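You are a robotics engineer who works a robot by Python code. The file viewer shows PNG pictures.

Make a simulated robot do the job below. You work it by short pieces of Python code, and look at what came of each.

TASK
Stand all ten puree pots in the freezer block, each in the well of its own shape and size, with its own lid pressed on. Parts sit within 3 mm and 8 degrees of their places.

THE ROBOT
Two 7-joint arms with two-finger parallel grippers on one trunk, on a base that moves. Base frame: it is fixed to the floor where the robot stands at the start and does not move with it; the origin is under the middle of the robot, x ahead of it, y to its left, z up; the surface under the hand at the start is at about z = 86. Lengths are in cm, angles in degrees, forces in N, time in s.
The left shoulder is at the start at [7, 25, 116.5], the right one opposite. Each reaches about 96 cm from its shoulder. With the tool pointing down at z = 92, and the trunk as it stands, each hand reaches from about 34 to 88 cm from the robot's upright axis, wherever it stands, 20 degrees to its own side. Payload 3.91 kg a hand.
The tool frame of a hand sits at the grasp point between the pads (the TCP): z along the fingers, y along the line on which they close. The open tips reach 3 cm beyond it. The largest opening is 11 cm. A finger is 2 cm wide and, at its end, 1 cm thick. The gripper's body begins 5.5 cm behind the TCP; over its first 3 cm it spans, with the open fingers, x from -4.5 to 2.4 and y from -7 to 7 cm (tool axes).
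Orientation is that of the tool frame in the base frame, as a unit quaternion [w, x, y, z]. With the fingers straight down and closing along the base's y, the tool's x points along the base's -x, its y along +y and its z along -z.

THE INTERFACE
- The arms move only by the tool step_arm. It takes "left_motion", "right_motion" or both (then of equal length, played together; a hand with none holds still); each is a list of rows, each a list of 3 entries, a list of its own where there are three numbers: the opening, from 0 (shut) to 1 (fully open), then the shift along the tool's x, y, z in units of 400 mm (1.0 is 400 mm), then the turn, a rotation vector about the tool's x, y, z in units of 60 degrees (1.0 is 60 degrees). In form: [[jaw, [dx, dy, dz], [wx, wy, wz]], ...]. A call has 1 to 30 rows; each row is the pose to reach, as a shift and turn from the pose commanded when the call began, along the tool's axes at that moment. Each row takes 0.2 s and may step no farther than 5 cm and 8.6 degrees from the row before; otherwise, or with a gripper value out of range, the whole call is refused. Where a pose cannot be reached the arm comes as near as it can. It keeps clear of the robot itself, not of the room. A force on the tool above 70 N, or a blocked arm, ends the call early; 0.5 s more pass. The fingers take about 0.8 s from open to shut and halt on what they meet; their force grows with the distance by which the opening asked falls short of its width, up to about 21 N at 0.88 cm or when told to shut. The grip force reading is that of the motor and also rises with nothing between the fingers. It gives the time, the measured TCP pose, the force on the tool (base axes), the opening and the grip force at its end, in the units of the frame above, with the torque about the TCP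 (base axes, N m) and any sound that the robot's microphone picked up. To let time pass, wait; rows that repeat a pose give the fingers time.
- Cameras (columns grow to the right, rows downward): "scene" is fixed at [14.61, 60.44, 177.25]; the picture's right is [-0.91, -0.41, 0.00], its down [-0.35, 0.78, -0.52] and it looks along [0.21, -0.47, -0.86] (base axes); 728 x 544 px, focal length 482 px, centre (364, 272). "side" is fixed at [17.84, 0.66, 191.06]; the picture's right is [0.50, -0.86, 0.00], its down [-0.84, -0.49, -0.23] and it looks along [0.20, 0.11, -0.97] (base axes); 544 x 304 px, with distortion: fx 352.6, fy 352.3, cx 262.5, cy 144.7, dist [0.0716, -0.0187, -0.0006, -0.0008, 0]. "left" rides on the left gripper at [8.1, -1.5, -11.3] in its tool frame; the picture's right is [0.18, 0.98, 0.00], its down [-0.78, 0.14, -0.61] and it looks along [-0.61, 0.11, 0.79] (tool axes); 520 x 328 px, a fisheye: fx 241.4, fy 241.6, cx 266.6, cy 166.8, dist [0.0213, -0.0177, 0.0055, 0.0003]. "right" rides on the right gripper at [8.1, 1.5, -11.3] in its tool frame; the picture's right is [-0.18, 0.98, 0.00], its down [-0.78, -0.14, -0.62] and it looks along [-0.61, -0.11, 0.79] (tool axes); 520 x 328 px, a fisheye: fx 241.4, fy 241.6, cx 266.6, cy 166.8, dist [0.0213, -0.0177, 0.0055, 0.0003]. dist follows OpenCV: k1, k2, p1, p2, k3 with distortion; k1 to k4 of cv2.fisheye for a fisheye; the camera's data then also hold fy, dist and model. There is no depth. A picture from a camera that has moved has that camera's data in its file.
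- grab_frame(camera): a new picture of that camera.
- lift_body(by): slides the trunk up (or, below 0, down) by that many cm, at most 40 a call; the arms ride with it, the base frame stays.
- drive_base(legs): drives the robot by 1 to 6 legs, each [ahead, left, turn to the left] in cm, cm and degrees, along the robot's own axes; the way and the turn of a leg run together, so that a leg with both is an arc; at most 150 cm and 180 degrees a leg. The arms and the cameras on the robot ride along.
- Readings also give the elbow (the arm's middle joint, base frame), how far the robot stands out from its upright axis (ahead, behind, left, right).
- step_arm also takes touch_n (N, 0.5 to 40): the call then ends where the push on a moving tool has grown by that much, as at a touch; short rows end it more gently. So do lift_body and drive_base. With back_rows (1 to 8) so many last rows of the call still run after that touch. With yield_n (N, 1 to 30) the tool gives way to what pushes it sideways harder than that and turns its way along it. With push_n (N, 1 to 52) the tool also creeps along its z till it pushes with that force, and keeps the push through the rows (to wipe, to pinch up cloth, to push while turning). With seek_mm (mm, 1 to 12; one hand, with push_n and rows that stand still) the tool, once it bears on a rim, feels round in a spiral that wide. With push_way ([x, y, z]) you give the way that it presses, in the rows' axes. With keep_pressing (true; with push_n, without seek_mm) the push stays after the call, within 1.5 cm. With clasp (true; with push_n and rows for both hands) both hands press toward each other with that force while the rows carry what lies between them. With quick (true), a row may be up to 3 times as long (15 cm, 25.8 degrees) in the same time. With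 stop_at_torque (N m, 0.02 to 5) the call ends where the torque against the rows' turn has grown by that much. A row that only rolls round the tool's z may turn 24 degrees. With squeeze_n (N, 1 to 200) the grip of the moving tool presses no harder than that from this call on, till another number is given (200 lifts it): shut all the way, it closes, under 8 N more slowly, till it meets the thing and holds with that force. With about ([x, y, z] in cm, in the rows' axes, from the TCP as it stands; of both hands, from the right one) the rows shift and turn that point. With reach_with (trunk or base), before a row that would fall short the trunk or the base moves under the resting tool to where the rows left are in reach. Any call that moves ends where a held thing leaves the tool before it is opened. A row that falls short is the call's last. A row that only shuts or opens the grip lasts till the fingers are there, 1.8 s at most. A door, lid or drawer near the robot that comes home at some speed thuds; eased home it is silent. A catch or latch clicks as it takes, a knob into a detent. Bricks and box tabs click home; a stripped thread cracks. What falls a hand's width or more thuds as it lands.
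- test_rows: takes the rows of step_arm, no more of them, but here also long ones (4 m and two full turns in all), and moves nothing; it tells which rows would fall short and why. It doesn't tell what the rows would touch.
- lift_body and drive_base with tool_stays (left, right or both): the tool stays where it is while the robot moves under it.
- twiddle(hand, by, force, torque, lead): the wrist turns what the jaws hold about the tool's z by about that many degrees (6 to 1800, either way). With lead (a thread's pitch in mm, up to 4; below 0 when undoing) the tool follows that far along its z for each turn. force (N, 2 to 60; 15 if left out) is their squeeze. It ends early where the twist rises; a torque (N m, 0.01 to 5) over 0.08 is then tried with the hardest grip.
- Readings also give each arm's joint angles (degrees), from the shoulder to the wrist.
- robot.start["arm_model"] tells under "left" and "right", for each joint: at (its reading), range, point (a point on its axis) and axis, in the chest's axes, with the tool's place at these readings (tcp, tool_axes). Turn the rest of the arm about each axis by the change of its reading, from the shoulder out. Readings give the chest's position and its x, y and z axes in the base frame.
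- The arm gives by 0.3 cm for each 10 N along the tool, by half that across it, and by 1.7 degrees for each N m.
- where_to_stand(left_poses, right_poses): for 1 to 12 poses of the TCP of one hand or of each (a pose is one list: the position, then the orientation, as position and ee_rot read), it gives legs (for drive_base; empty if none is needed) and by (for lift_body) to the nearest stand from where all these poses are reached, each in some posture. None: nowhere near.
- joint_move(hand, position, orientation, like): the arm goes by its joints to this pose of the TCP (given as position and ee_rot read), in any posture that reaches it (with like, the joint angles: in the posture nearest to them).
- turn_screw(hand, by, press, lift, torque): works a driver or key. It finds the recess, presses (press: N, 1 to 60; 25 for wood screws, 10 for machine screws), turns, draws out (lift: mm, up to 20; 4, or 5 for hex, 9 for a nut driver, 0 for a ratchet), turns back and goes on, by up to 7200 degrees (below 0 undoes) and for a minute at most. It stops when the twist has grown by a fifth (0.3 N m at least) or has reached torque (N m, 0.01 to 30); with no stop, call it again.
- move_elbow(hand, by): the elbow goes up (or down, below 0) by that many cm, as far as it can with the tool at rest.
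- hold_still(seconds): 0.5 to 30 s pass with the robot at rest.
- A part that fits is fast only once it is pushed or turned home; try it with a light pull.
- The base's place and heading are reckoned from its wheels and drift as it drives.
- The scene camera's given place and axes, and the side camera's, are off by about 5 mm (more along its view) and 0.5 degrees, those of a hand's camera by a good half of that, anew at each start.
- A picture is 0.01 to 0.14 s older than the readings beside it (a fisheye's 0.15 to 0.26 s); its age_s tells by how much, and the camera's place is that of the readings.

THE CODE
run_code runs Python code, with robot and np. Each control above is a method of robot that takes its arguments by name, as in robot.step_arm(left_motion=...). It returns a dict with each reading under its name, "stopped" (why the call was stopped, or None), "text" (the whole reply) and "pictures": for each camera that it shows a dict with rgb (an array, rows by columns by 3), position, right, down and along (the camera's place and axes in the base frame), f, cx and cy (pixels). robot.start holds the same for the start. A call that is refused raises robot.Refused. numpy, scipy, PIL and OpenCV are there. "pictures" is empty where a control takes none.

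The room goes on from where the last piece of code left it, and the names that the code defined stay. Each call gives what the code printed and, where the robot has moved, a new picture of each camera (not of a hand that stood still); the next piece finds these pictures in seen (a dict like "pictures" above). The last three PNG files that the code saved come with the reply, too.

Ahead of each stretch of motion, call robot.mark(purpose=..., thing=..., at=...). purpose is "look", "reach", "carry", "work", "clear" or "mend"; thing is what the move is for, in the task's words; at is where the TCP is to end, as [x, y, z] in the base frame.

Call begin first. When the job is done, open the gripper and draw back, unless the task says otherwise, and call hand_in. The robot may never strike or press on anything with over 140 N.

Request:
begin()

```text
The code runs in /workdir/runs/start0.
time_s: 0.0
left_position: [53.84, 34.3, 113.95]
left_ee_rot: [0.0, 0.0, 1.0, 0.0]
left_ft_force: [0.2, 0.0, -0.2]
left_torque: [-0.02, -0.02, -0.03]
left_grip_width: 11.01
left_finger_force: 0.1
left_joint angles: [89.6, 58.0, -63.4, 105.1, 97.0, -115.2, 48.6]
left_elbow: [29.79, 58.17, 117.28]
right_position: [48.24, -13.28, 116.21]
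right_ee_rot: [-0.001, -0.001, 1.0, -0.001]
right_ft_force: [0.1, -0.2, -0.2]
right_torque: [-0.01, -0.02, -0.06]
right_grip_width: 11.02
right_finger_force: 0.0
right_joint angles: [94.8, 35.0, -65.2, 112.1, -75.2, 113.7, -99.0]
right_elbow: [40.72, -46.43, 120.01]
trunk travel left (down, up): [-60.0, 34.0]
robot x, y, heading: [0.05, 0.19, -0.2]
stands out: [59.5, 29.0, 66.3, 54.4]
chest position: [0.43, 0.0, 116.45]
chest axes: [[1.0, 0.0, -0.0038], [0.0, 1.0, -0.0007], [0.0038, 0.0007, 1.0]]
at 0 s; pictures: scene, right, left, side
```

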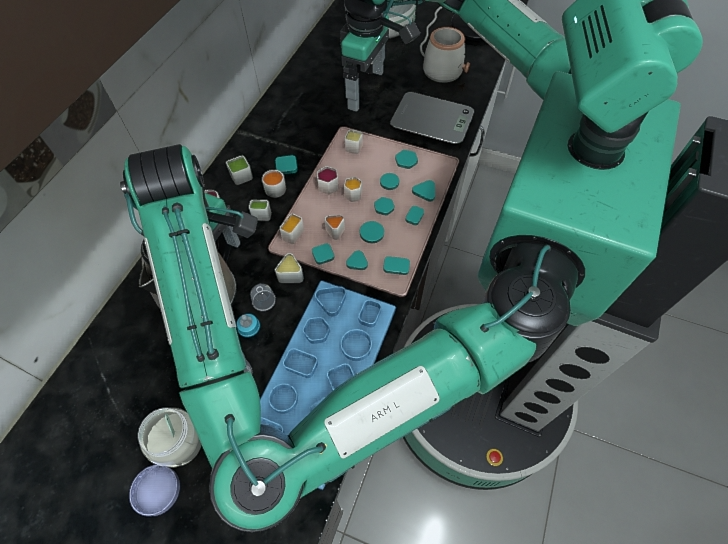

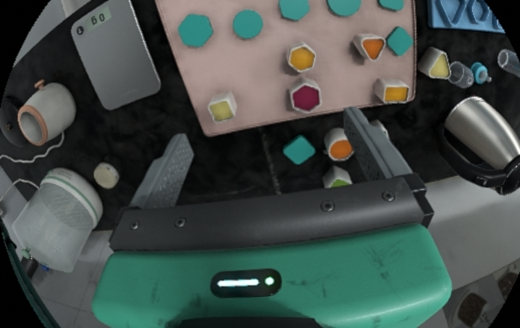

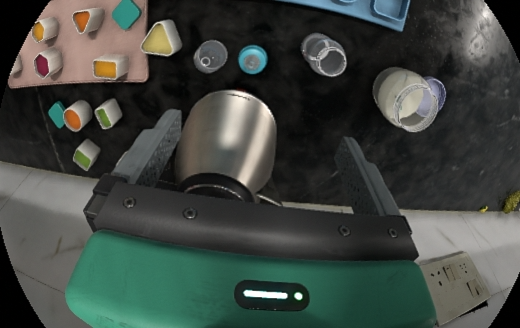

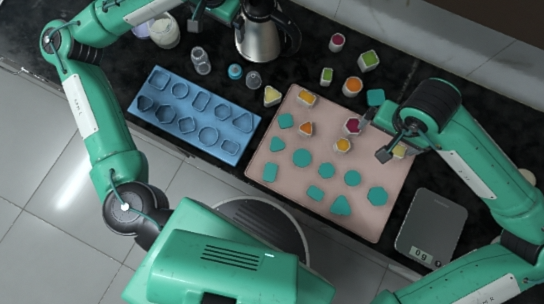

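```python
import numpy as np, cv2, json
from PIL import Image
print(robot.start.keys())
print(robot.start['text'])
P=robot.start['pictures']
for k,v in P.items():
    print(k,{a:(b if a!='rgb' else b.shape) for a,b in v.items()})
print(robot.start['arm_model'])
def crop(img,box,s,name):
    x0,y0,x1,y1=box
    c=cv2.resize(img[y0:y1,x0:x1],None,fx=s,fy=s,interpolation=cv2.INTER_CUBIC)
    Image.fromarray(c).save(name)
crop(P['scene']['rgb'],(210,110,470,310),5,'a.png')
crop(P['scene']['rgb'],(230,260,420,460),5,'b.png')
crop(P['side']['rgb'],(120,20,430,250),4,'c.png')
```

```text
dict_keys(['stopped', 'text', 'time_s', 'left_position', 'left_ee_rot', 'left_ft_force', 'left_torque', 'left_grip_width', 'left_finger_force', 'left_joint angles', 'left_elbow', 'right_position', 'right_ee_rot', 'right_ft_force', 'right_torque', 'right_grip_width', 'right_finger_force', 'right_joint angles', 'right_elbow', 'trunk travel left (down, up)', 'robot x, y, heading', 'stands out', 'chest position', 'chest axes', 'pictures', 'arm_model'])
time_s: 0.0
left_position: [53.84, 34.3, 113.95]
left_ee_rot: [0.0, 0.0, 1.0, 0.0]
left_ft_force: [0.2, 0.0, -0.2]
left_torque: [-0.02, -0.02, -0.03]
left_grip_width: 11.01
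left_finger_force: 0.1
left_joint angles: [89.6, 58.0, -63.4, 105.1, 97.0, -115.2, 48.6]
left_elbow: [29.79, 58.17, 117.28]
right_position: [48.24, -13.28, 116.21]
right_ee_rot: [-0.001, -0.001, 1.0, -0.001]
right_ft_force: [0.1, -0.2, -0.2]
right_torque: [-0.01, -0.02, -0.06]
right_grip_width: 11.02
right_finger_force: 0.0
right_joint angles: [94.8, 35.0, -65.2, 112.1, -75.2, 113.7, -99.0]
right_elbow: [40.72, -46.43, 120.01]
trunk travel left (down, up): [-60.0, 34.0]
robot x, y, heading: [0.05, 0.19, -0.2]
stands out: [59.5, 29.0, 66.3, 54.4]
chest position: [0.43, 0.0, 116.45]
chest axes: [[1.0, 0.0, -0.0038], [0.0, 1.0, -0.0007], [0.0038, 0.0007, 1.0]]
scene {'position': array([ 14.61,  60.44, 177.25]), 'right': array([-0.9101, -0.4143,  0.    ]), 'down': array([-0.3543,  0.7783, -0.5185]), 'along': array([ 0.2148, -0.4719, -0.8551]), 'f': 482.5, 'cx': 364.0, 'cy': 272.0, 'age_s': 0.101, 'rgb': (544, 728, 3)}
right {'position': array([ 40.18, -12.01, 127.48]), 'right': array([ 0.1802,  0.9836, -0.0016]), 'down': array([ 0.7762, -0.1412,  0.6144]), 'along': array([ 0.6041, -0.112 , -0.789 ]), 'f': 241.4, 'cx': 266.6, 'cy': 166.8, 'fy': 241.6, 'dist': array([ 0.0213, -0.0177,  0.0055,  0.0003]), 'model': 'fisheye', 'age_s': 0.206, 'rgb': (328, 520, 3)}
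left {'position': array([ 45.69,  32.84, 125.33]), 'right': array([-0.1799,  0.9837, -0.0011]), 'down': array([0.7761, 0.1427, 0.6143]), 'along': array([ 0.6044,  0.1096, -0.7891]), 'f': 241.4, 'cx': 266.6, 'cy': 166.8, 'fy': 241.6, 'dist': array([ 0.0213, -0.0177,  0.0055,  0.0003]), 'model': 'fisheye', 'age_s': 0.188, 'rgb': (328, 520, 3)}
side {'position': array([ 17.84,   0.66, 191.06]), 'right': array([ 0.5031, -0.8642,  0.    ]), 'down': array([-0.8417, -0.49  , -0.2268]), 'along': array([ 0.196 ,  0.1141, -0.9739]), 'f': 352.6, 'cx': 262.5, 'cy': 144.7, 'fy': 352.3, 'dist': array([ 0.0716, -0.0187, -0.0006, -0.0008,  0.    ]), 'model': 'radial', 'age_s': 0.097, 'rgb': (304, 544, 3)}
{'left': {'at': [89.63, 57.97, -63.43, 105.09, 96.95, -115.22, 48.64], 'range': [[-66.0, 170.0], [-23.0, 147.0], [-147.0, 147.0], [2.0, 144.0], [-164.0, 164.0], [-115.0, 115.0], [-172.0, 172.0]], 'point': [[6.56, 17.36, 0.07], [6.56, 24.92, 0.08], [12.92, 35.09, 0.07], [29.29, 57.88, 0.93], [37.76, 51.23, 6.25], [52.73, 34.15, 17.07], [52.77, 34.15, 11.57]], 'axis': [[0.0, -1.0, -0.0007], [0.0026, -0.0007, 1.0], [-0.5304, -0.8478, 0.0008], [0.3769, -0.2366, -0.8955], [-0.5951, 0.679, -0.4299], [-0.7502, -0.6612, -0.0058], [-0.0071, -0.0008, 1.0]], 'slides': [False, False, False, False, False, False, False], 'tcp': [52.86, 34.16, -1.93], 'tool_axes': [[-1.0, -0.0004, -0.0071], [-0.0004, 1.0, 0.0007], [0.0071, 0.0008, -1.0]]}, 'right': {'at': [94.76, 35.05, -65.2, 112.08, -75.22, 113.69, -99.0], 'range': [[-66.0, 170.0], [-23.0, 147.0], [-147.0, 147.0], [2.0, 144.0], [-164.0, 164.0], [-115.0, 115.0], [-172.0, 172.0]], 'point': [[6.56, -17.52, 0.05], [6.56, -25.08, 0.04], [16.34, -31.97, 0.89], [40.15, -46.57, 3.79], [43.69, -36.37, 9.05], [47.23, -13.62, 19.19], [47.27, -13.61, 13.69]],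 'axis': [[0.0, -1.0, -0.0007], [0.0868, 0.0007, -0.9962], [0.8156, -0.5743, 0.0706], [-0.3188, -0.3441, 0.8832], [0.1409, 0.9042, 0.4031], [-0.9876, 0.1568, -0.0065], [0.0067, 0.0005, -1.0]], 'slides': [False, False, False, False, False, False, False], 'tcp': [47.36, -13.61, 0.19], 'tool_axes': [[-1.0, 0.0003, -0.0067], [0.0003, 1.0, 0.0005], [0.0067, 0.0005, -1.0]]}}
at 0 s; pictures: a.png, b.png, c.png
```

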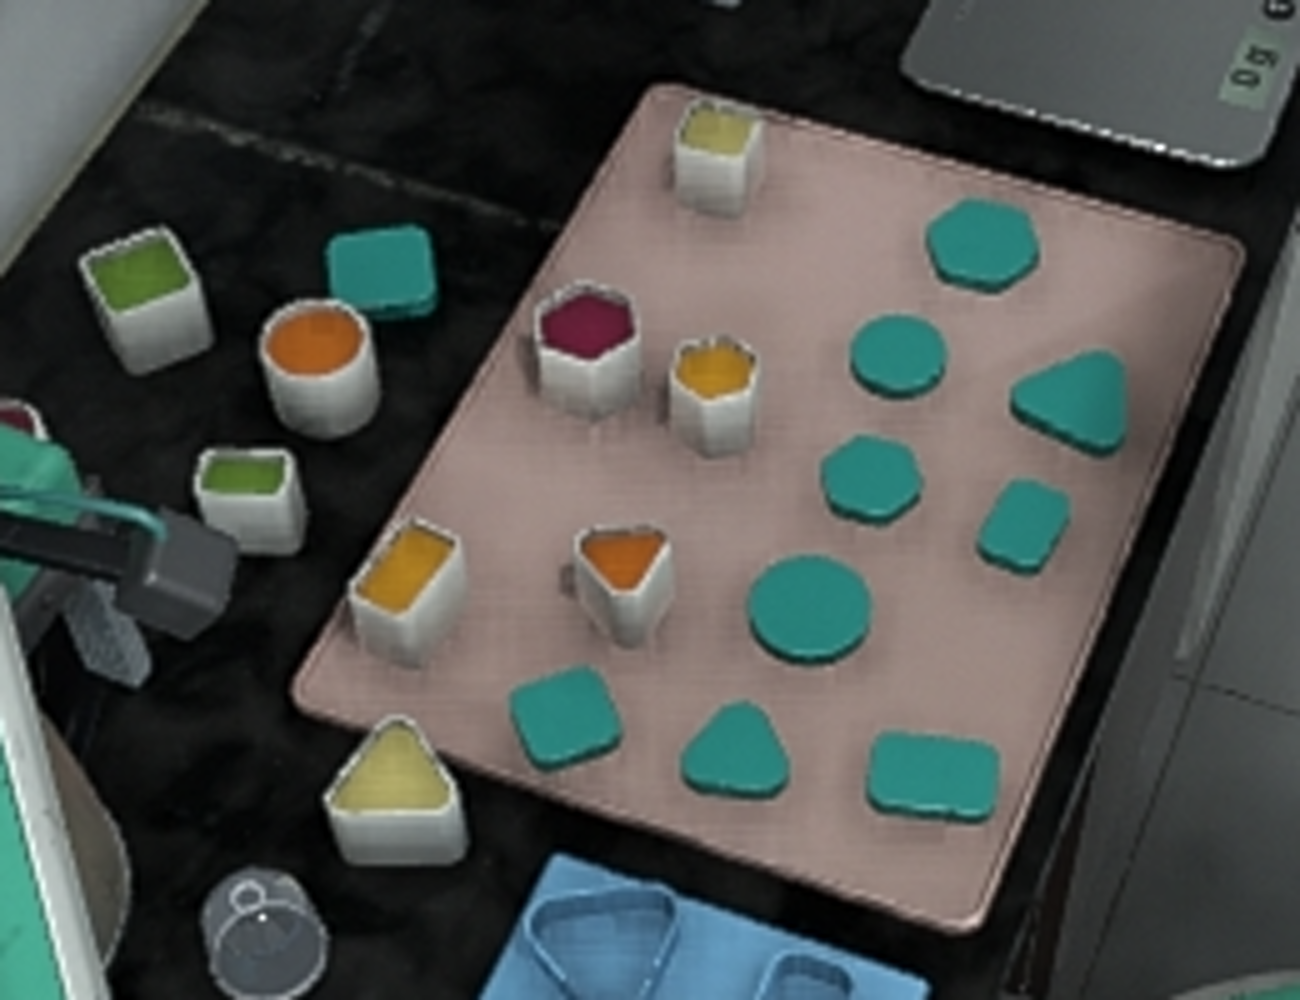

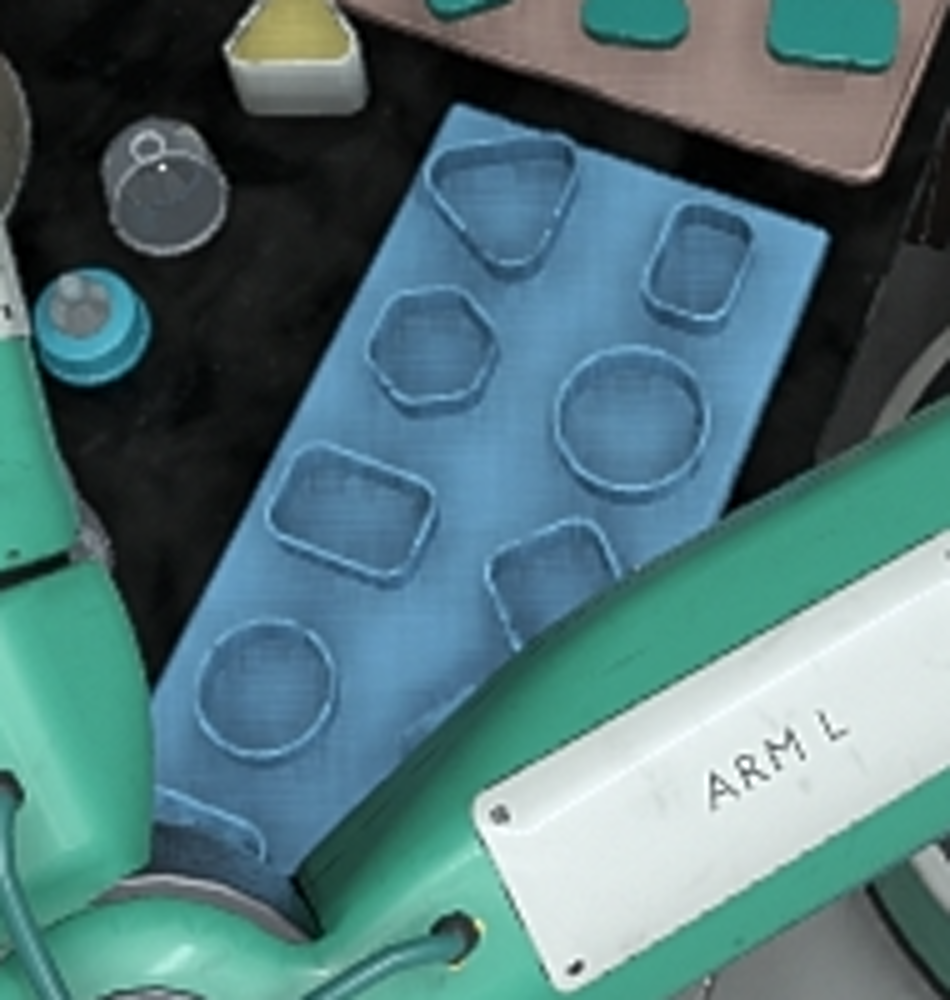

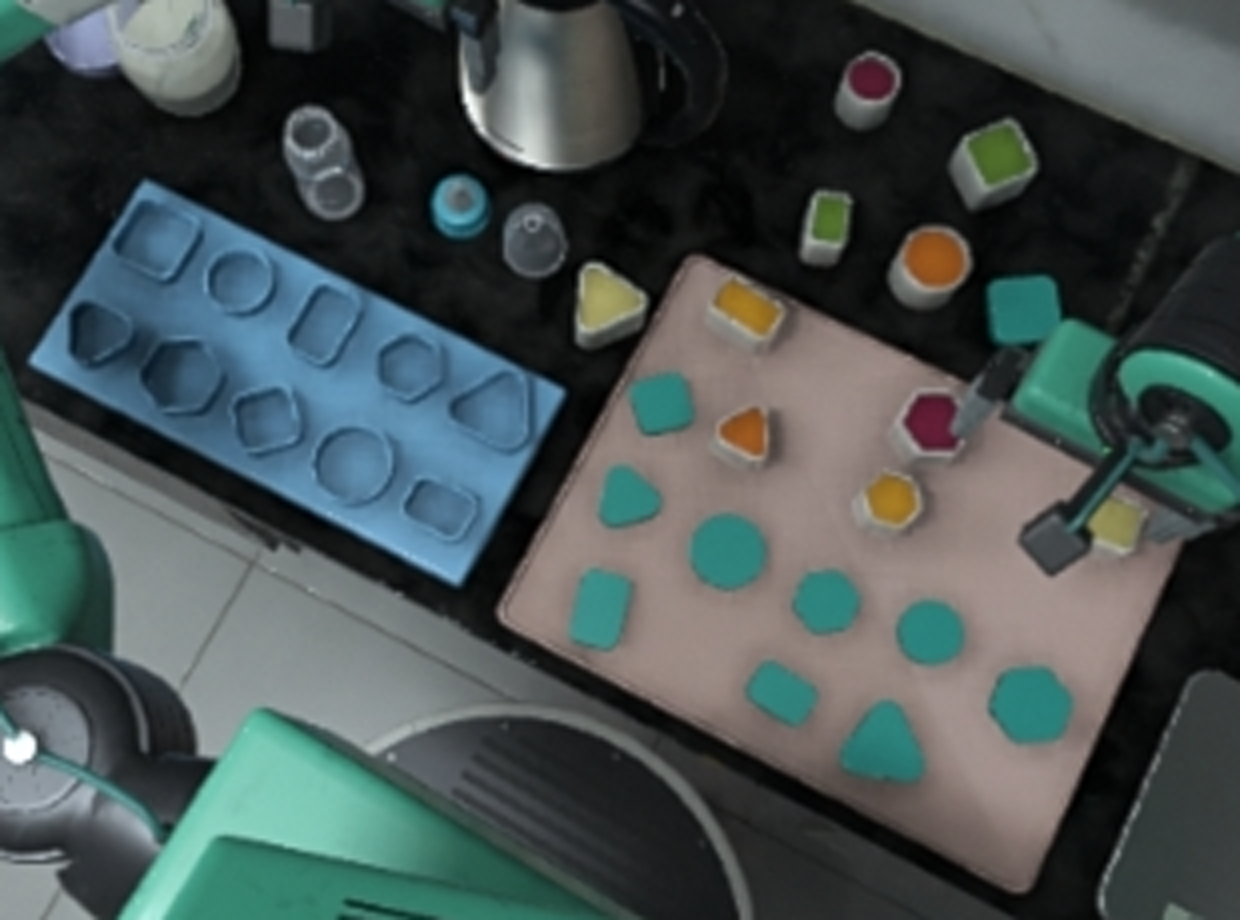

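```python
from scipy.spatial.transform import Rotation as Rot
from scipy.optimize import least_squares
def camR(c): return np.array([c['right'],c['down'],c['along']],float)
def proj(c,pts):
    pts=np.asarray(pts,float); sh=pts.shape[:-1]
    p=(pts.reshape(-1,3)-c['position'])@camR(c).T
    m=c.get('model'); fx=c['f']; fy=c.get('fy',fx)
    if m=='fisheye':
        r=np.hypot(p[:,0],p[:,1])+1e-12; th=np.arctan2(r,p[:,2]); k=c['dist']
        td=th*(1+k[0]*th**2+k[1]*th**4+k[2]*th**6+k[3]*th**8)
        x=p[:,0]/r*td; y=p[:,1]/r*td
    else:
        x=p[:,0]/p[:,2]; y=p[:,1]/p[:,2]
        if m=='radial':
            k1,k2,p1,p2,k3=c['dist']; r2=x*x+y*y; f=1+k1*r2+k2*r2**2+k3*r2**3
            x,y=x*f+2*p1*x*y+p2*(r2+2*x*x), y*f+p1*(r2+2*y*y)+2*p2*x*y
    return np.stack([fx*x+c['cx'],fy*y+c['cy']],-1).reshape(sh+(2,))
def rays(c,uv):
    uv=np.asarray(uv,float).reshape(-1,2)
    m=c.get('model'); fx=c['f']; fy=c.get('fy',fx)
    x=(uv[:,0]-c['cx'])/fx; y=(uv[:,1]-c['cy'])/fy
    if m=='fisheye':
        td=np.hypot(x,y)+1e-12; th=td.copy(); k=c['dist']
        for _ in range(20): th=td/(1+k[0]*th**2+k[1]*th**4+k[2]*th**6+k[3]*th**8)
        d=np.stack([np.sin(th)*x/td,np.sin(th)*y/td,np.cos(th)],-1)
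    else:
        if m=='radial':
            k1,k2,p1,p2,k3=c['dist']; x0,y0=x.copy(),y.copy()
            for _ in range(20):
                r2=x*x+y*y; f=1+k1*r2+k2*r2**2+k3*r2**3
                x,y=(x0-2*p1*x*y-p2*(r2+2*x*x))/f,(y0-p1*(r2+2*y*y)-2*p2*x*y)/f
        d=np.stack([x,y,np.ones_like(x)],-1)
    d=d@camR(c); return d/np.linalg.norm(d,axis=1,keepdims=True)
def back(c,uv,z):
    d=rays(c,uv); t=(z-c['position'][2])/d[:,2]
    return c['position']+d*t[:,None]
def tri(obs):
    A=np.zeros((3,3)); b=np.zeros(3)
    for c,uv in obs:
        d=rays(c,uv)[0]; M=np.eye(3)-np.outer(d,d); A+=M; b+=M@c['position']
    p=np.linalg.solve(A,b)
    return p,[np.round(proj(c,p)-uv,2) for c,uv in obs]
def avg(cam,n=8):
    fs=[robot.grab_frame(camera=cam)['pictures'][cam] for _ in range(n)]
    c=dict(fs[-1]); c['rgb']=np.mean([f['rgb'].astype(np.float32) for f in fs],0)
    return c
def u8(a): return np.clip(a,0,255).astype(np.uint8)
def ortho(c,xr,yr,z,s=20,grid=5,name=None):
    # picture: up=+x, left=+y
    xs=xr[1]-(np.arange(int((xr[1]-xr[0])*s))+.5)/s; ys=yr[1]-(np.arange(int((yr[1]-yr[0])*s))+.5)/s
    X,Y=np.meshgrid(xs,ys,indexing='ij'); uv=proj(c,np.stack([X,Y,np.full_like(X,z)],-1)).astype(np.float32)
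    im=u8(cv2.remap(c['rgb'].astype(np.float32),uv[...,0],uv[...,1],cv2.INTER_CUBIC))
    if grid:
        im=im.copy()
        for x in np.arange(np.ceil(xr[0]/grid)*grid,xr[1],grid):
            r=int((xr[1]-x)*s); cv2.putText(im,'%g'%x,(0,r),0,.45,(255,255,0),1)
            for y in np.arange(np.ceil(yr[0]/grid)*grid,yr[1],grid):
                cv2.drawMarker(im,(int((yr[1]-y)*s),r),(255,0,0),0,6,1)
        for y in np.arange(np.ceil(yr[0]/grid)*grid,yr[1],grid):
            cv2.putText(im,'%g'%y,(int((yr[1]-y)*s),12),0,.45,(255,255,0),1)
    if name: Image.fromarray(im).save(name)
    return im
import time
t=time.time()
S0={k:avg(k,8) for k in ['scene','side','left','right']}
print(time.time()-t, robot.grab_frame(camera='side')['text'])
ortho(S0['scene'],(20,80),(-25,55),87,16,name='a.png');
ortho(S0['side'],(20,80),(-25,55),87,16,name='b.png');
ortho(S0['right'],(20,80),(-25,55),87,16,name='c.png');
```

```text
10.362553596496582 taken
at 0 s; pictures: a.png, b.png, c.png
```

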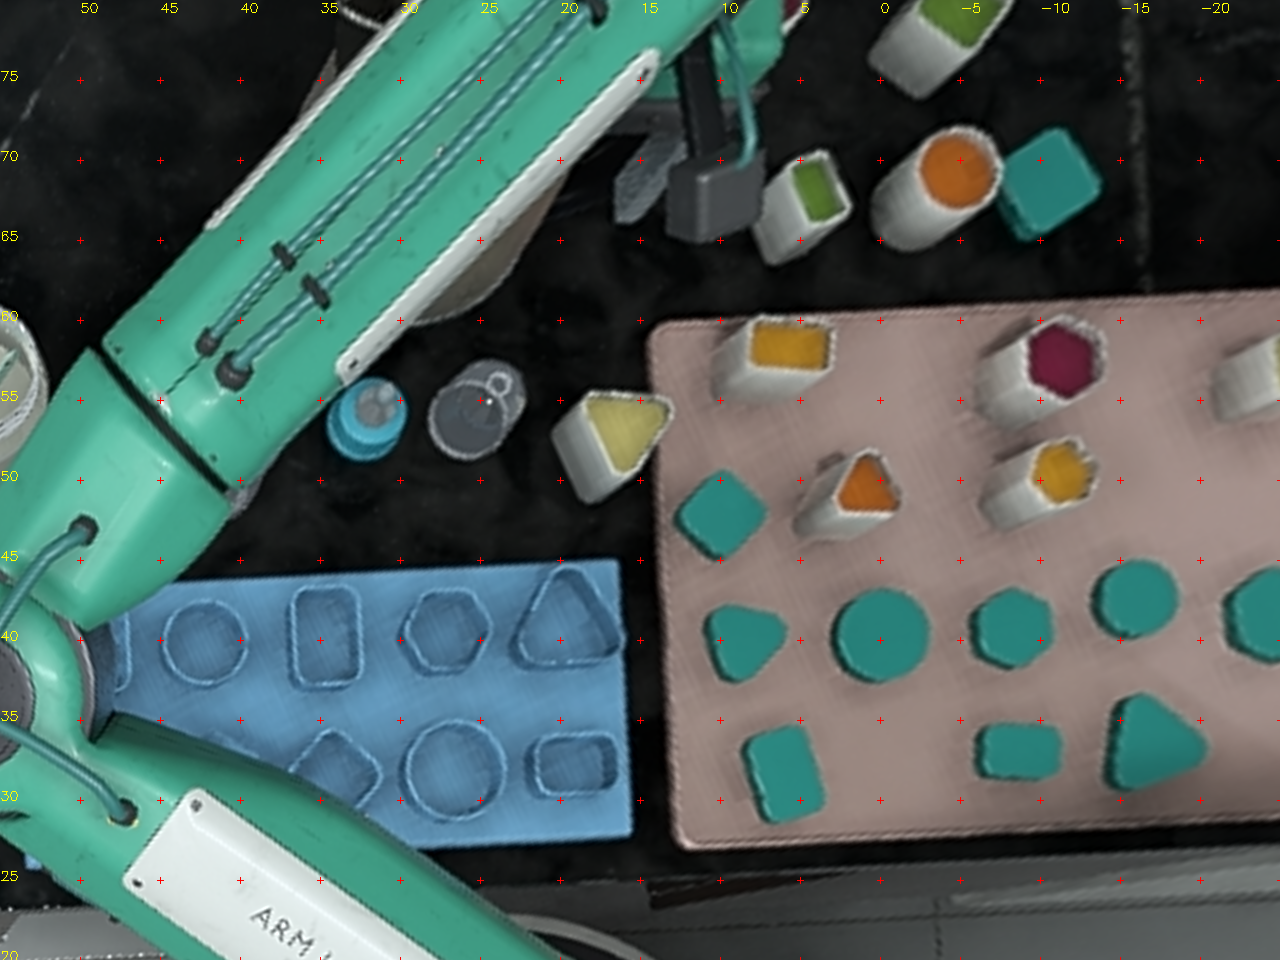

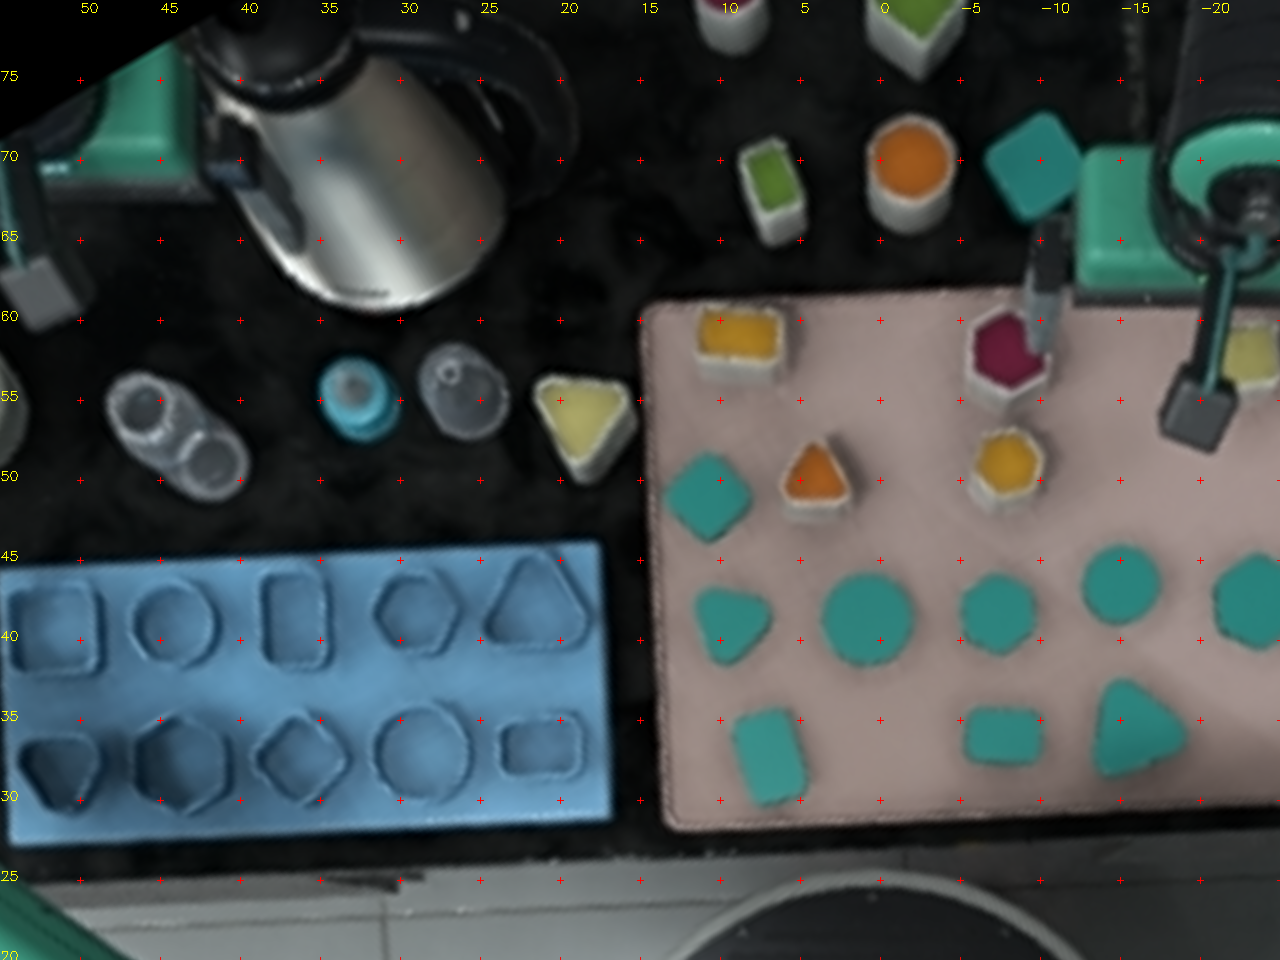

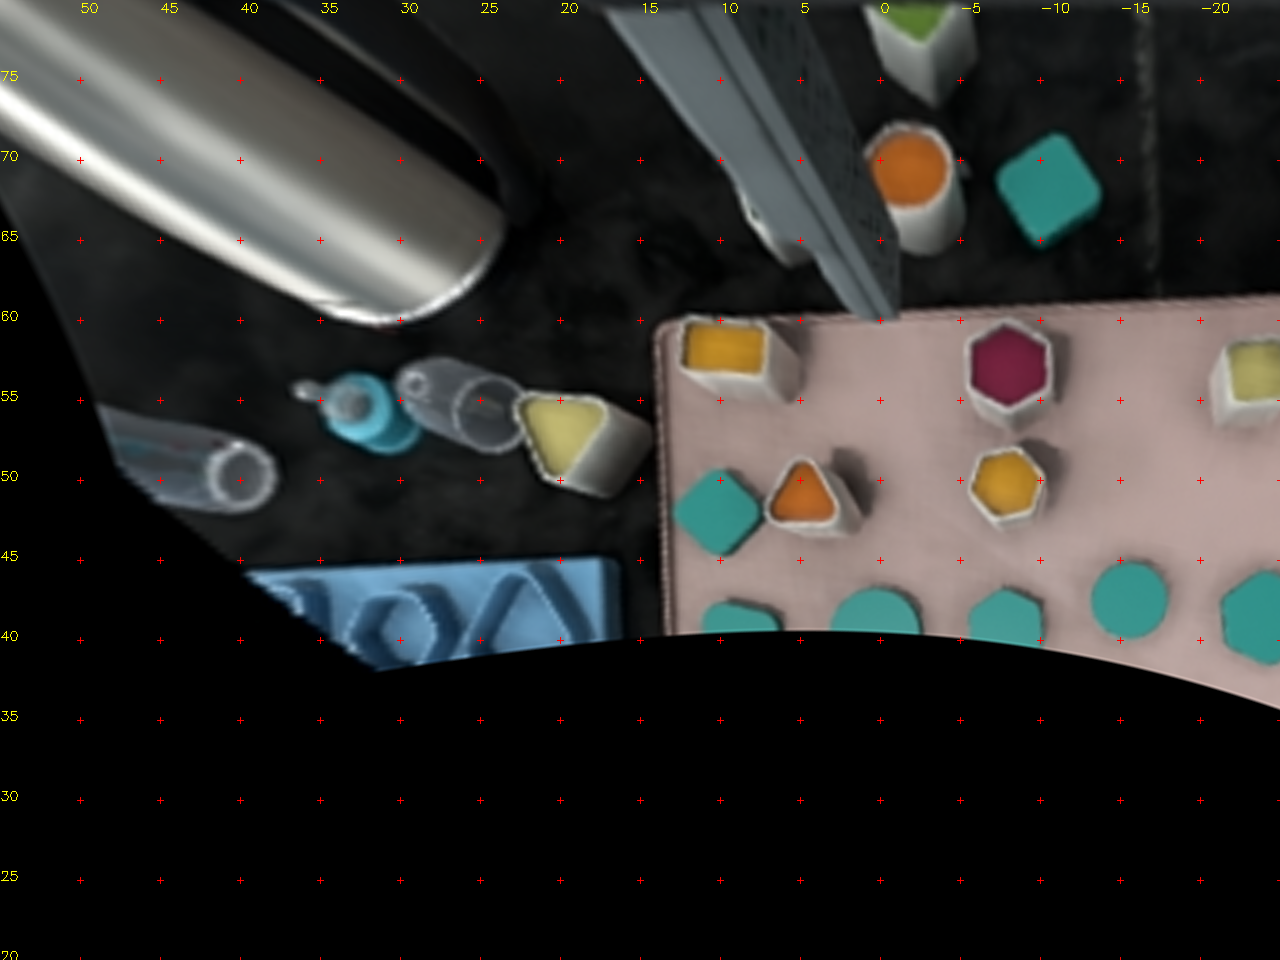

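```python
crop(u8(S0['left']['rgb']),(0,0,520,328),3,'a.png')
crop(u8(S0['right']['rgb']),(150,0,520,230),4,'b.png')
crop(u8(S0['scene']['rgb']),(300,0,460,130),7,'c.png')
```

```text
at 0 s; pictures: a.png, b.png, c.png
```

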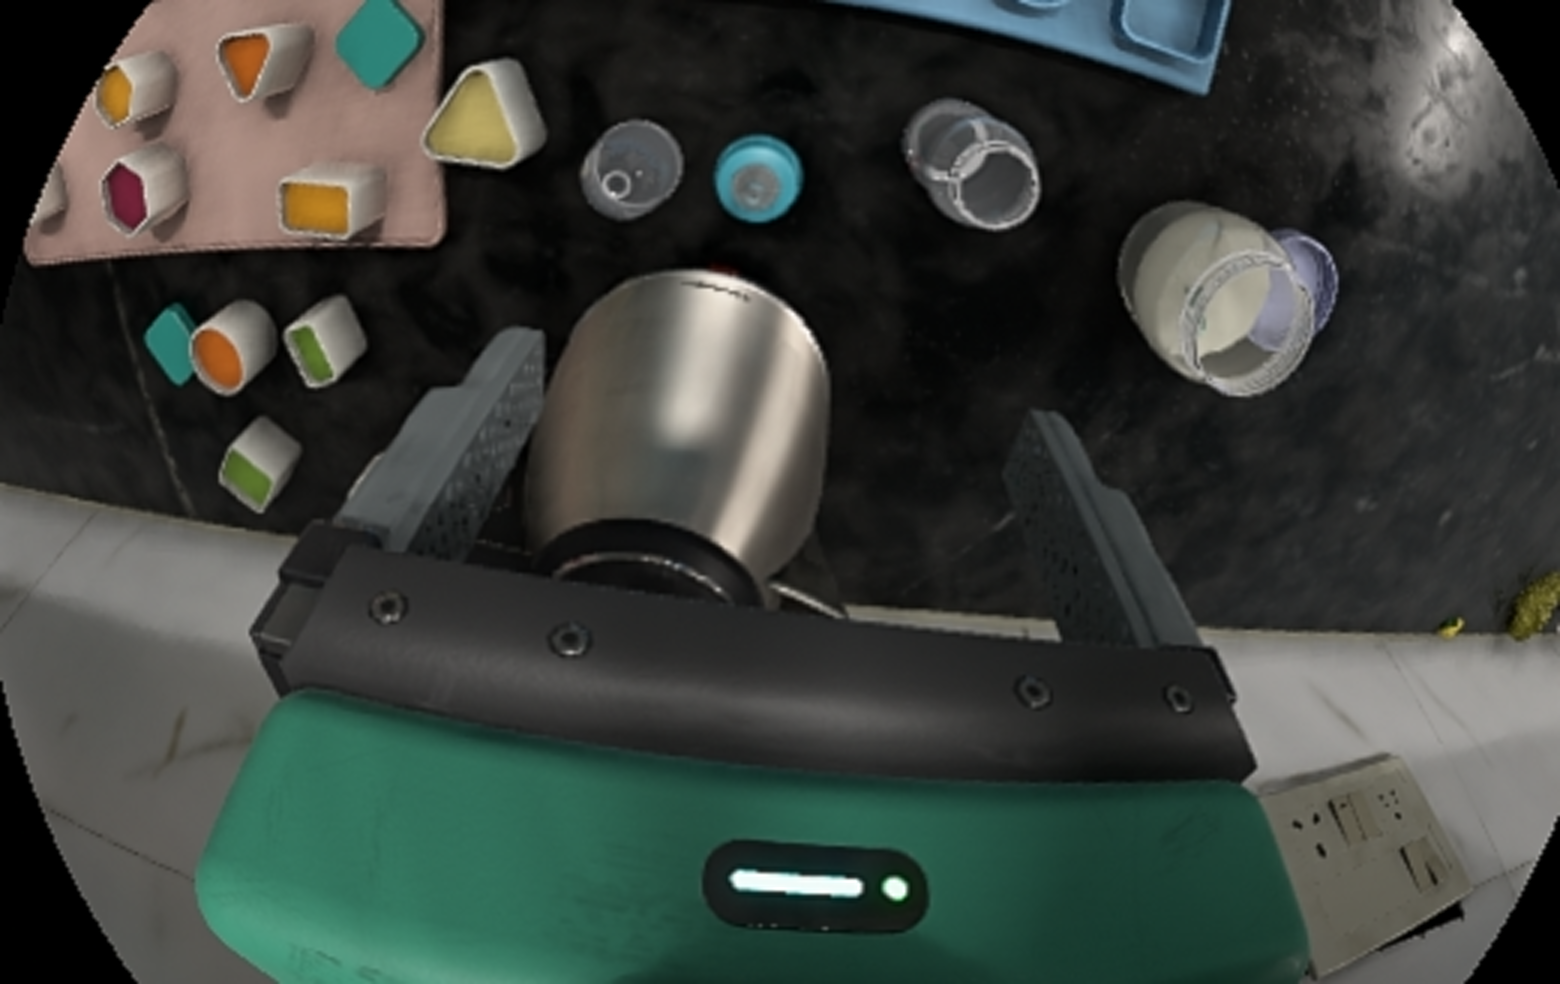

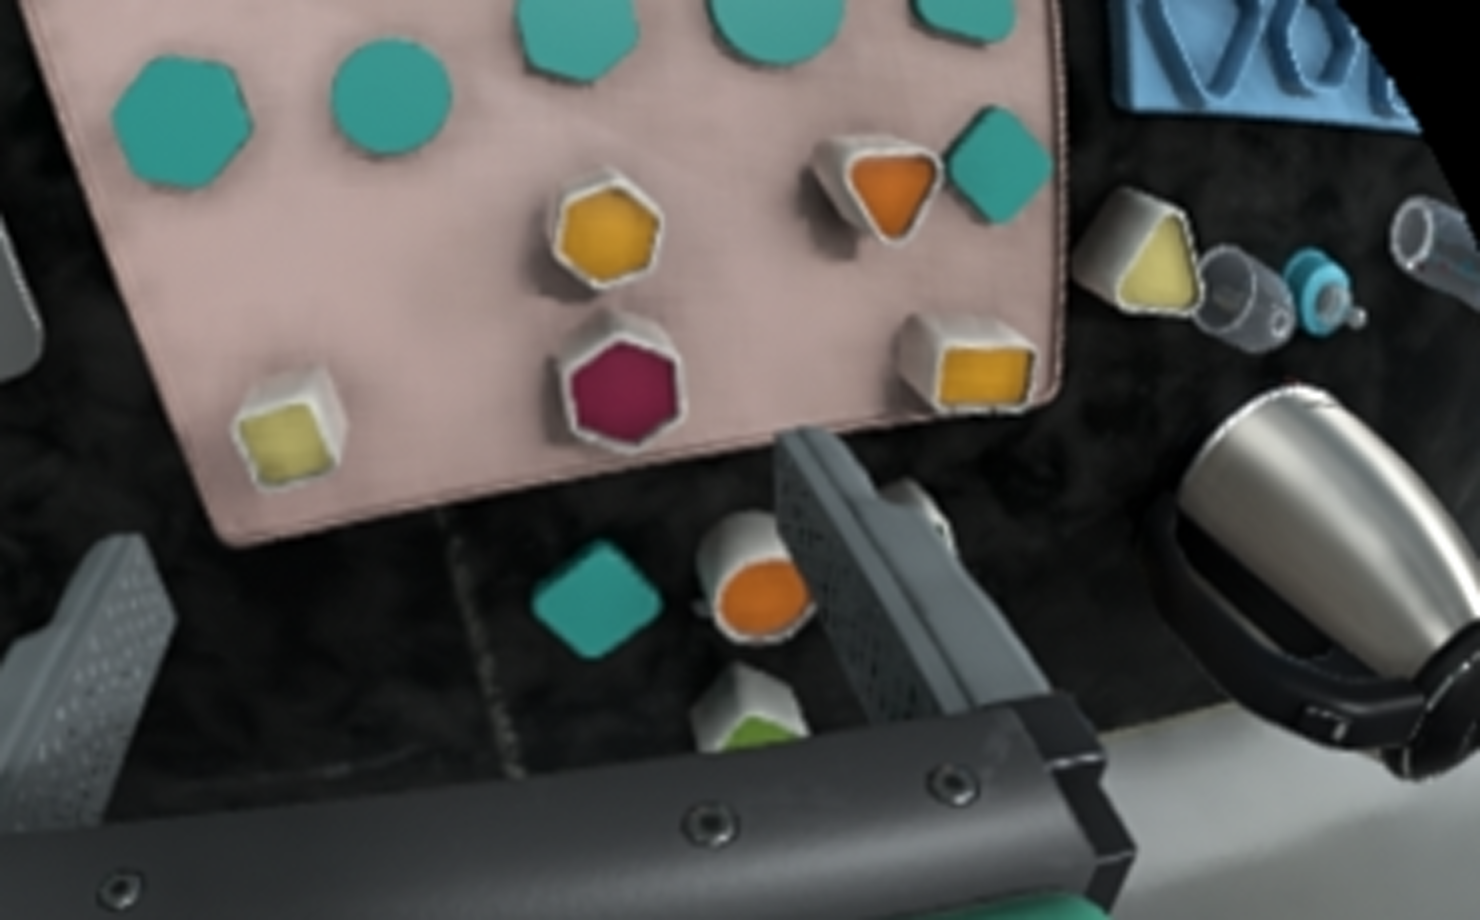

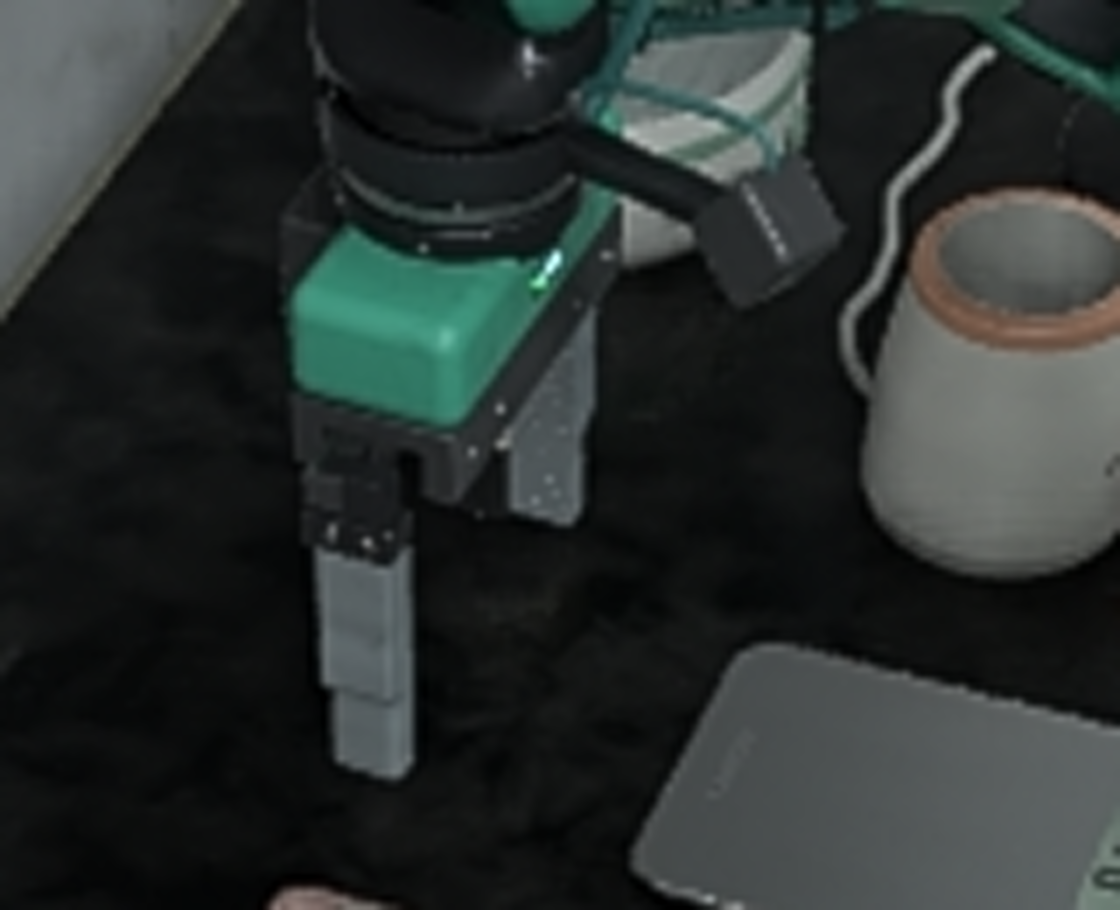

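```python
sc,sd,cl,cr=S0['scene'],S0['side'],S0['left'],S0['right']
def A(u,v): return np.array([210+(u+.5)/5-.5,110+(v+.5)/5-.5])
def C_(u,v): return np.array([120+(u+.5)/4-.5,20+(v+.5)/4-.5])
def L_(u,v): return np.array([(u+.5)/3-.5,(v+.5)/3-.5])
def R_(u,v): return np.array([150+(u+.5)/4-.5,(v+.5)/4-.5])
pts={
'lid_sqS':[(sc,A(565,714)),(sd,C_(661,403)),(cl,L_(378,43)),(cr,R_(1001,165))],
'lid_sqL':[(sc,A(381,266)),(sd,C_(1024,310)),(cr,R_(597,603))],
'lid_hexL':[(sc,A(983,241)),(sd,C_(1030,705)),(cr,R_(181,122))],
'lid_rndS':[(sc,A(898,352)),(sd,C_(930,632)),(cr,R_(391,97))],
'pot_rectL':[(sc,A(407,567)),(sd,C_(746,306)),(cl,L_(315,208)),(cr,R_(986,377))],
'pot_hexS':[(sc,A(714,368)),(sd,C_(890,497)),(cl,L_(115,95)),(cr,R_(609,236))],
'pot_hexL':[(sc,A(587,322)),(cl,L_(124,198)),(cr,R_(626,393))],
'pot_rndL':[(sc,A(315,340)),(sd,C_(936,257)),(cl,L_(217,360)),(cr,R_(766,600))],
'pot_triS':[(sc,A(624,552)),(sd,C_(747,433)),(cl,L_(246,61)),(cr,R_(893,190))],
'pot_triL':[(sc,A(394,778)),(sd,C_(607,298)),(cl,L_(472,128)),(cr,R_(1165,268))],
'pot_sqL':[(sc,A(138,268)),(sd,C_(998,153)),(cl,L_(247,481))],
'pot_rectS':[(sc,A(243,472)),(sd,C_(830,218)),(cl,L_(310,355))],
'pot_sqS':[(sc,A(719,128)),(sd,C_(1117,520)),(cr,R_(286,444))],
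}
for k,o in pts.items():
    p,e=tri(o); print(k,p.round(2),e)
def quat(yaw,R=None):
    if R is None: R=Rdown(yaw)
    q=Rot.from_matrix(R).as_quat(); return [q[3],q[0],q[1],q[2]]
def Rdown(yaw): return Rot.from_euler('z',yaw,degrees=True).as_matrix()@np.diag([-1.,1,-1])
r=robot.where_to_stand(left_poses=[[32,19,93]+quat(0),[32,6,90]+quat(0),[33,-8,90]+quat(0),[33,-16,90]+quat(0),[41,-24,90]+quat(0),[56,-23,91]+quat(0),[78,9,91]+quat(0),[76,-2,91]+quat(0),[32,51,93]+quat(0),[32,6,100]+quat(0),[32,19,102]+quat(0)])
print(r['text'])
r=robot.test_rows(left_motion=[[1,[(53.84-32)/40,(6-34.3)/40,(113.95-90)/40],[0,0,0]]])
print(r)
```

```text
lid_sqS [48.16 10.27 87.42] [array([-2.27,  0.11]), array([0.31, 2.38]), array([-0.2 , -0.93]), array([1.52, 1.66])]
lid_sqL [ 68.78 -10.28  87.11] [array([-0.84,  0.53]), array([0.21, 2.55]), array([1.6 , 2.47])]
lid_hexL [ 41.47 -23.44  88.67] [array([-1.15, -0.83]), array([-0.21,  1.72]), array([1.47, 0.35])]
lid_rndS [ 42.61 -15.17  88.27] [array([-1.27, -0.69]), array([0.11, 2.13]), array([2.22, 0.7 ])]
pot_rectL [56.89  8.08 90.86] [array([-2.23, -0.03]), array([0.47, 2.71]), array([ 0.15, -0.66]), array([1.8 , 1.73])]
pot_hexS [49.16 -7.95 91.15] [array([-1.65,  0.12]), array([0.46, 2.59]), array([-0.37, -0.31]), array([2.57, 1.79])]
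pot_hexL [55.75 -8.41 90.85] [array([-0.33,  0.15]), array([-0.02, -1.57]), array([-0.08,  1.55])]
pot_rndL [67.57 -2.32 90.48] [array([-1.58, -0.34]), array([0.04, 2.74]), array([ 0.47, -0.55]), array([1.45, 2.3 ])]
pot_triS [48.35  3.42 90.88] [array([-2.04,  0.39]), array([0.19, 2.18]), array([-0.71, -0.49]), array([1.42, 1.47])]
pot_triL [52.33 17.69 90.34] [array([-2.53, -0.59]), array([-0.18,  2.57]), array([ 0.42, -1.46]), array([0.91, 2.17])]
pot_sqL [77.25 -2.18 91.3 ] [array([-1.85, -0.39]), array([-0.5 ,  1.57]), array([-0.46,  0.28])]
pot_rectS [66.28  6.39 91.13] [array([-2.02, -0.81]), array([-0.62,  1.65]), array([-0.24,  0.19])]
pot_sqS [ 55.41 -22.23  91.65] [array([-0.89, -0.44]), array([-0.88,  2.54]), array([1.33, 2.82])]
legs: [[0.0, 0.0, -30.0]]
by: -30.0
{'stopped': None, 'text': 'every row is in reach', 'every row is in reach': '', 'pictures': {}}
at 0 s; pictures: scene, side
```

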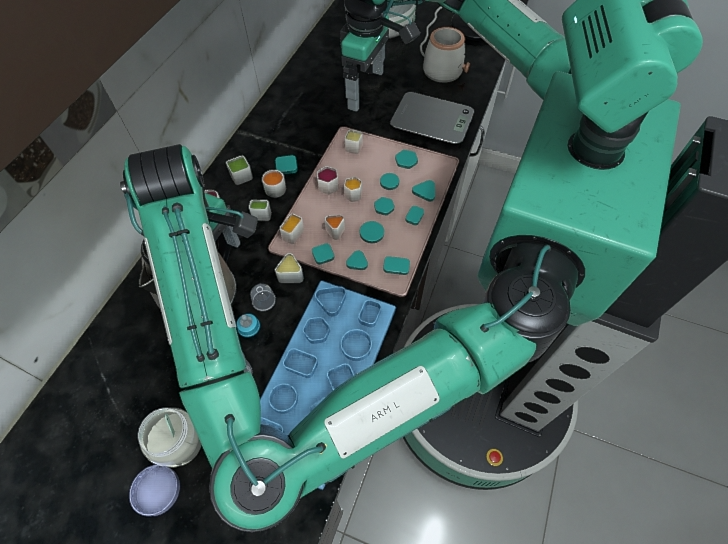

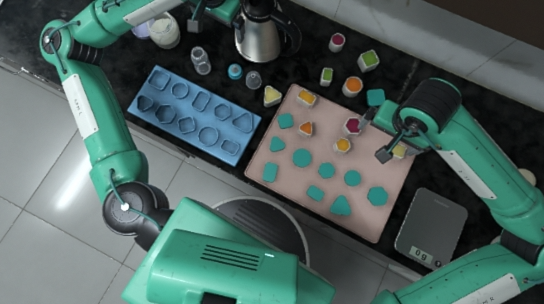

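```python
def q2R(q): return Rot.from_quat([q[1],q[2],q[3],q[0]]).as_matrix()
st=robot.start
CMD={h:(np.array(st[h+'_position'],float),q2R(st[h+'_ee_rot'])) for h in ['left','right']}
def row(h,p,R,jaw):
    p0,R0=CMD[h]
    return [float(jaw),(R0.T@(np.array(p,float)-p0)/40).tolist(),(Rot.from_matrix(R0.T@R).as_rotvec(degrees=True)/60).tolist()]
def test(h,poses):
    return robot.test_rows(**{h+'_motion':[row(h,p[:3],Rdown(p[3]),1) for p in poses]})['text']
T={'w_rectS':(32,19.5,92),'w_rectS_hi':(32,19.5,102),'w_rndL':(32,27,93),'w_sqS':(31.5,35,93),'w_triS':(31,50,93),'w_triS_hi':(31,50,103),'w_sqL':(40,50,93),'w_triL':(41,20,93),'l_rectL':(32,6.5,90),'l_rectS':(33,-8,90),'l_triL':(33.5,-16,90),'l_hexL':(41.5,-23.5,90),'p_sqS':(55.5,-22,91),'p_sqL':(77,-2,91),'p_rndS':(77.5,8.5,91),'p_rndS_hi':(77.5,8.5,100),'l_sqL':(69,-10,89)}
for k,p in T.items():
    print(k,'|',test('left',[list(p)+[0]]))
```

```text
w_rectS | left hand would fall short: row 1 (row 1: joint 4 at its end (1 is at the shoulder); short by 4.2 cm and 0.0 degrees; the last pose is in reach with the trunk moved by 10.0 cm; with reach_with the robot looks for a place from which the rows are in reach)
w_rectS_hi | left hand would fall short: row 1 (row 1: joint 4 at its end (1 is at the shoulder); short by 2.9 cm and 0.0 degrees; the last pose is in reach with the trunk moved by -10.0 cm; with reach_with the robot looks for a place from which the rows are in reach)
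w_rndL | left hand would fall short: row 1 (row 1: joint 4 at its end (1 is at the shoulder); short by 3.9 cm and 0.0 degrees; the last pose is in reach with the trunk moved by 10.0 cm; with reach_with the robot looks for a place from which the rows are in reach)
w_sqS | left hand would fall short: row 1 (row 1: joint 4 at its end (1 is at the shoulder); short by 1.9 cm and 0.0 degrees; the last pose is in reach with the trunk moved by 5.0 cm; with reach_with the robot looks for a place from which the rows are in reach)
w_triS | every row is in reach
w_triS_hi | every row is in reach
w_sqL | every row is in reach
w_triL | every row is in reach
l_rectL | every row is in reach
l_rectS | every row is in reach
l_triL | every row is in reach
l_hexL | left hand would fall short: row 1 (row 1: the arm would meet the other arm; short by 23.5 cm and 0.0 degrees; another posture of the arm reaches the last pose; with reach_with the robot looks for a place from which the rows are in reach)
p_sqS | every row is in reach
p_sqL | every row is in reach
p_rndS | every row is in reach
p_rndS_hi | every row is in reach
l_sqL | every row is in reach
at 0 s; pictures: scene, side
```

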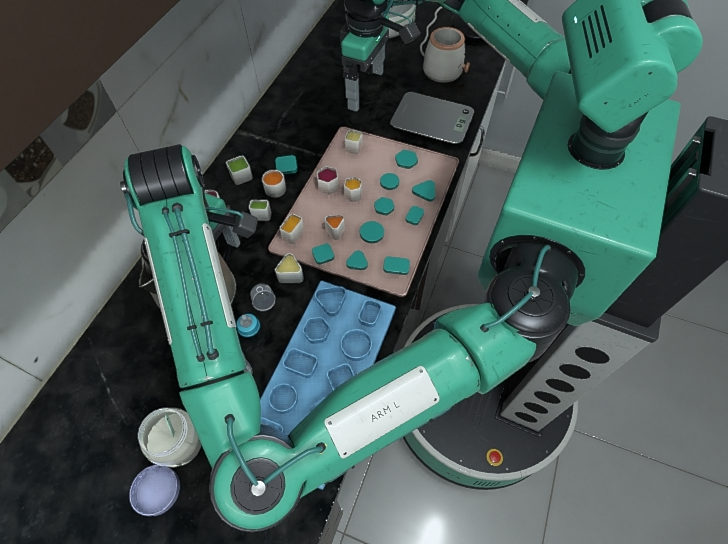

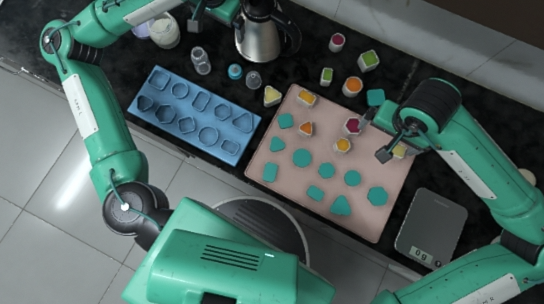

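```python
crop(u8(S0['side']['rgb']*1.3),(130,0,544,130),4,'a.png')
crop(u8(S0['scene']['rgb']*1.3),(0,0,364,480),3,'b.png')
crop(u8(S0['right']['rgb']*1.5),(0,0,520,328),3,'c.png')
```

```text
at 0 s; pictures: a.png, b.png, c.png
```

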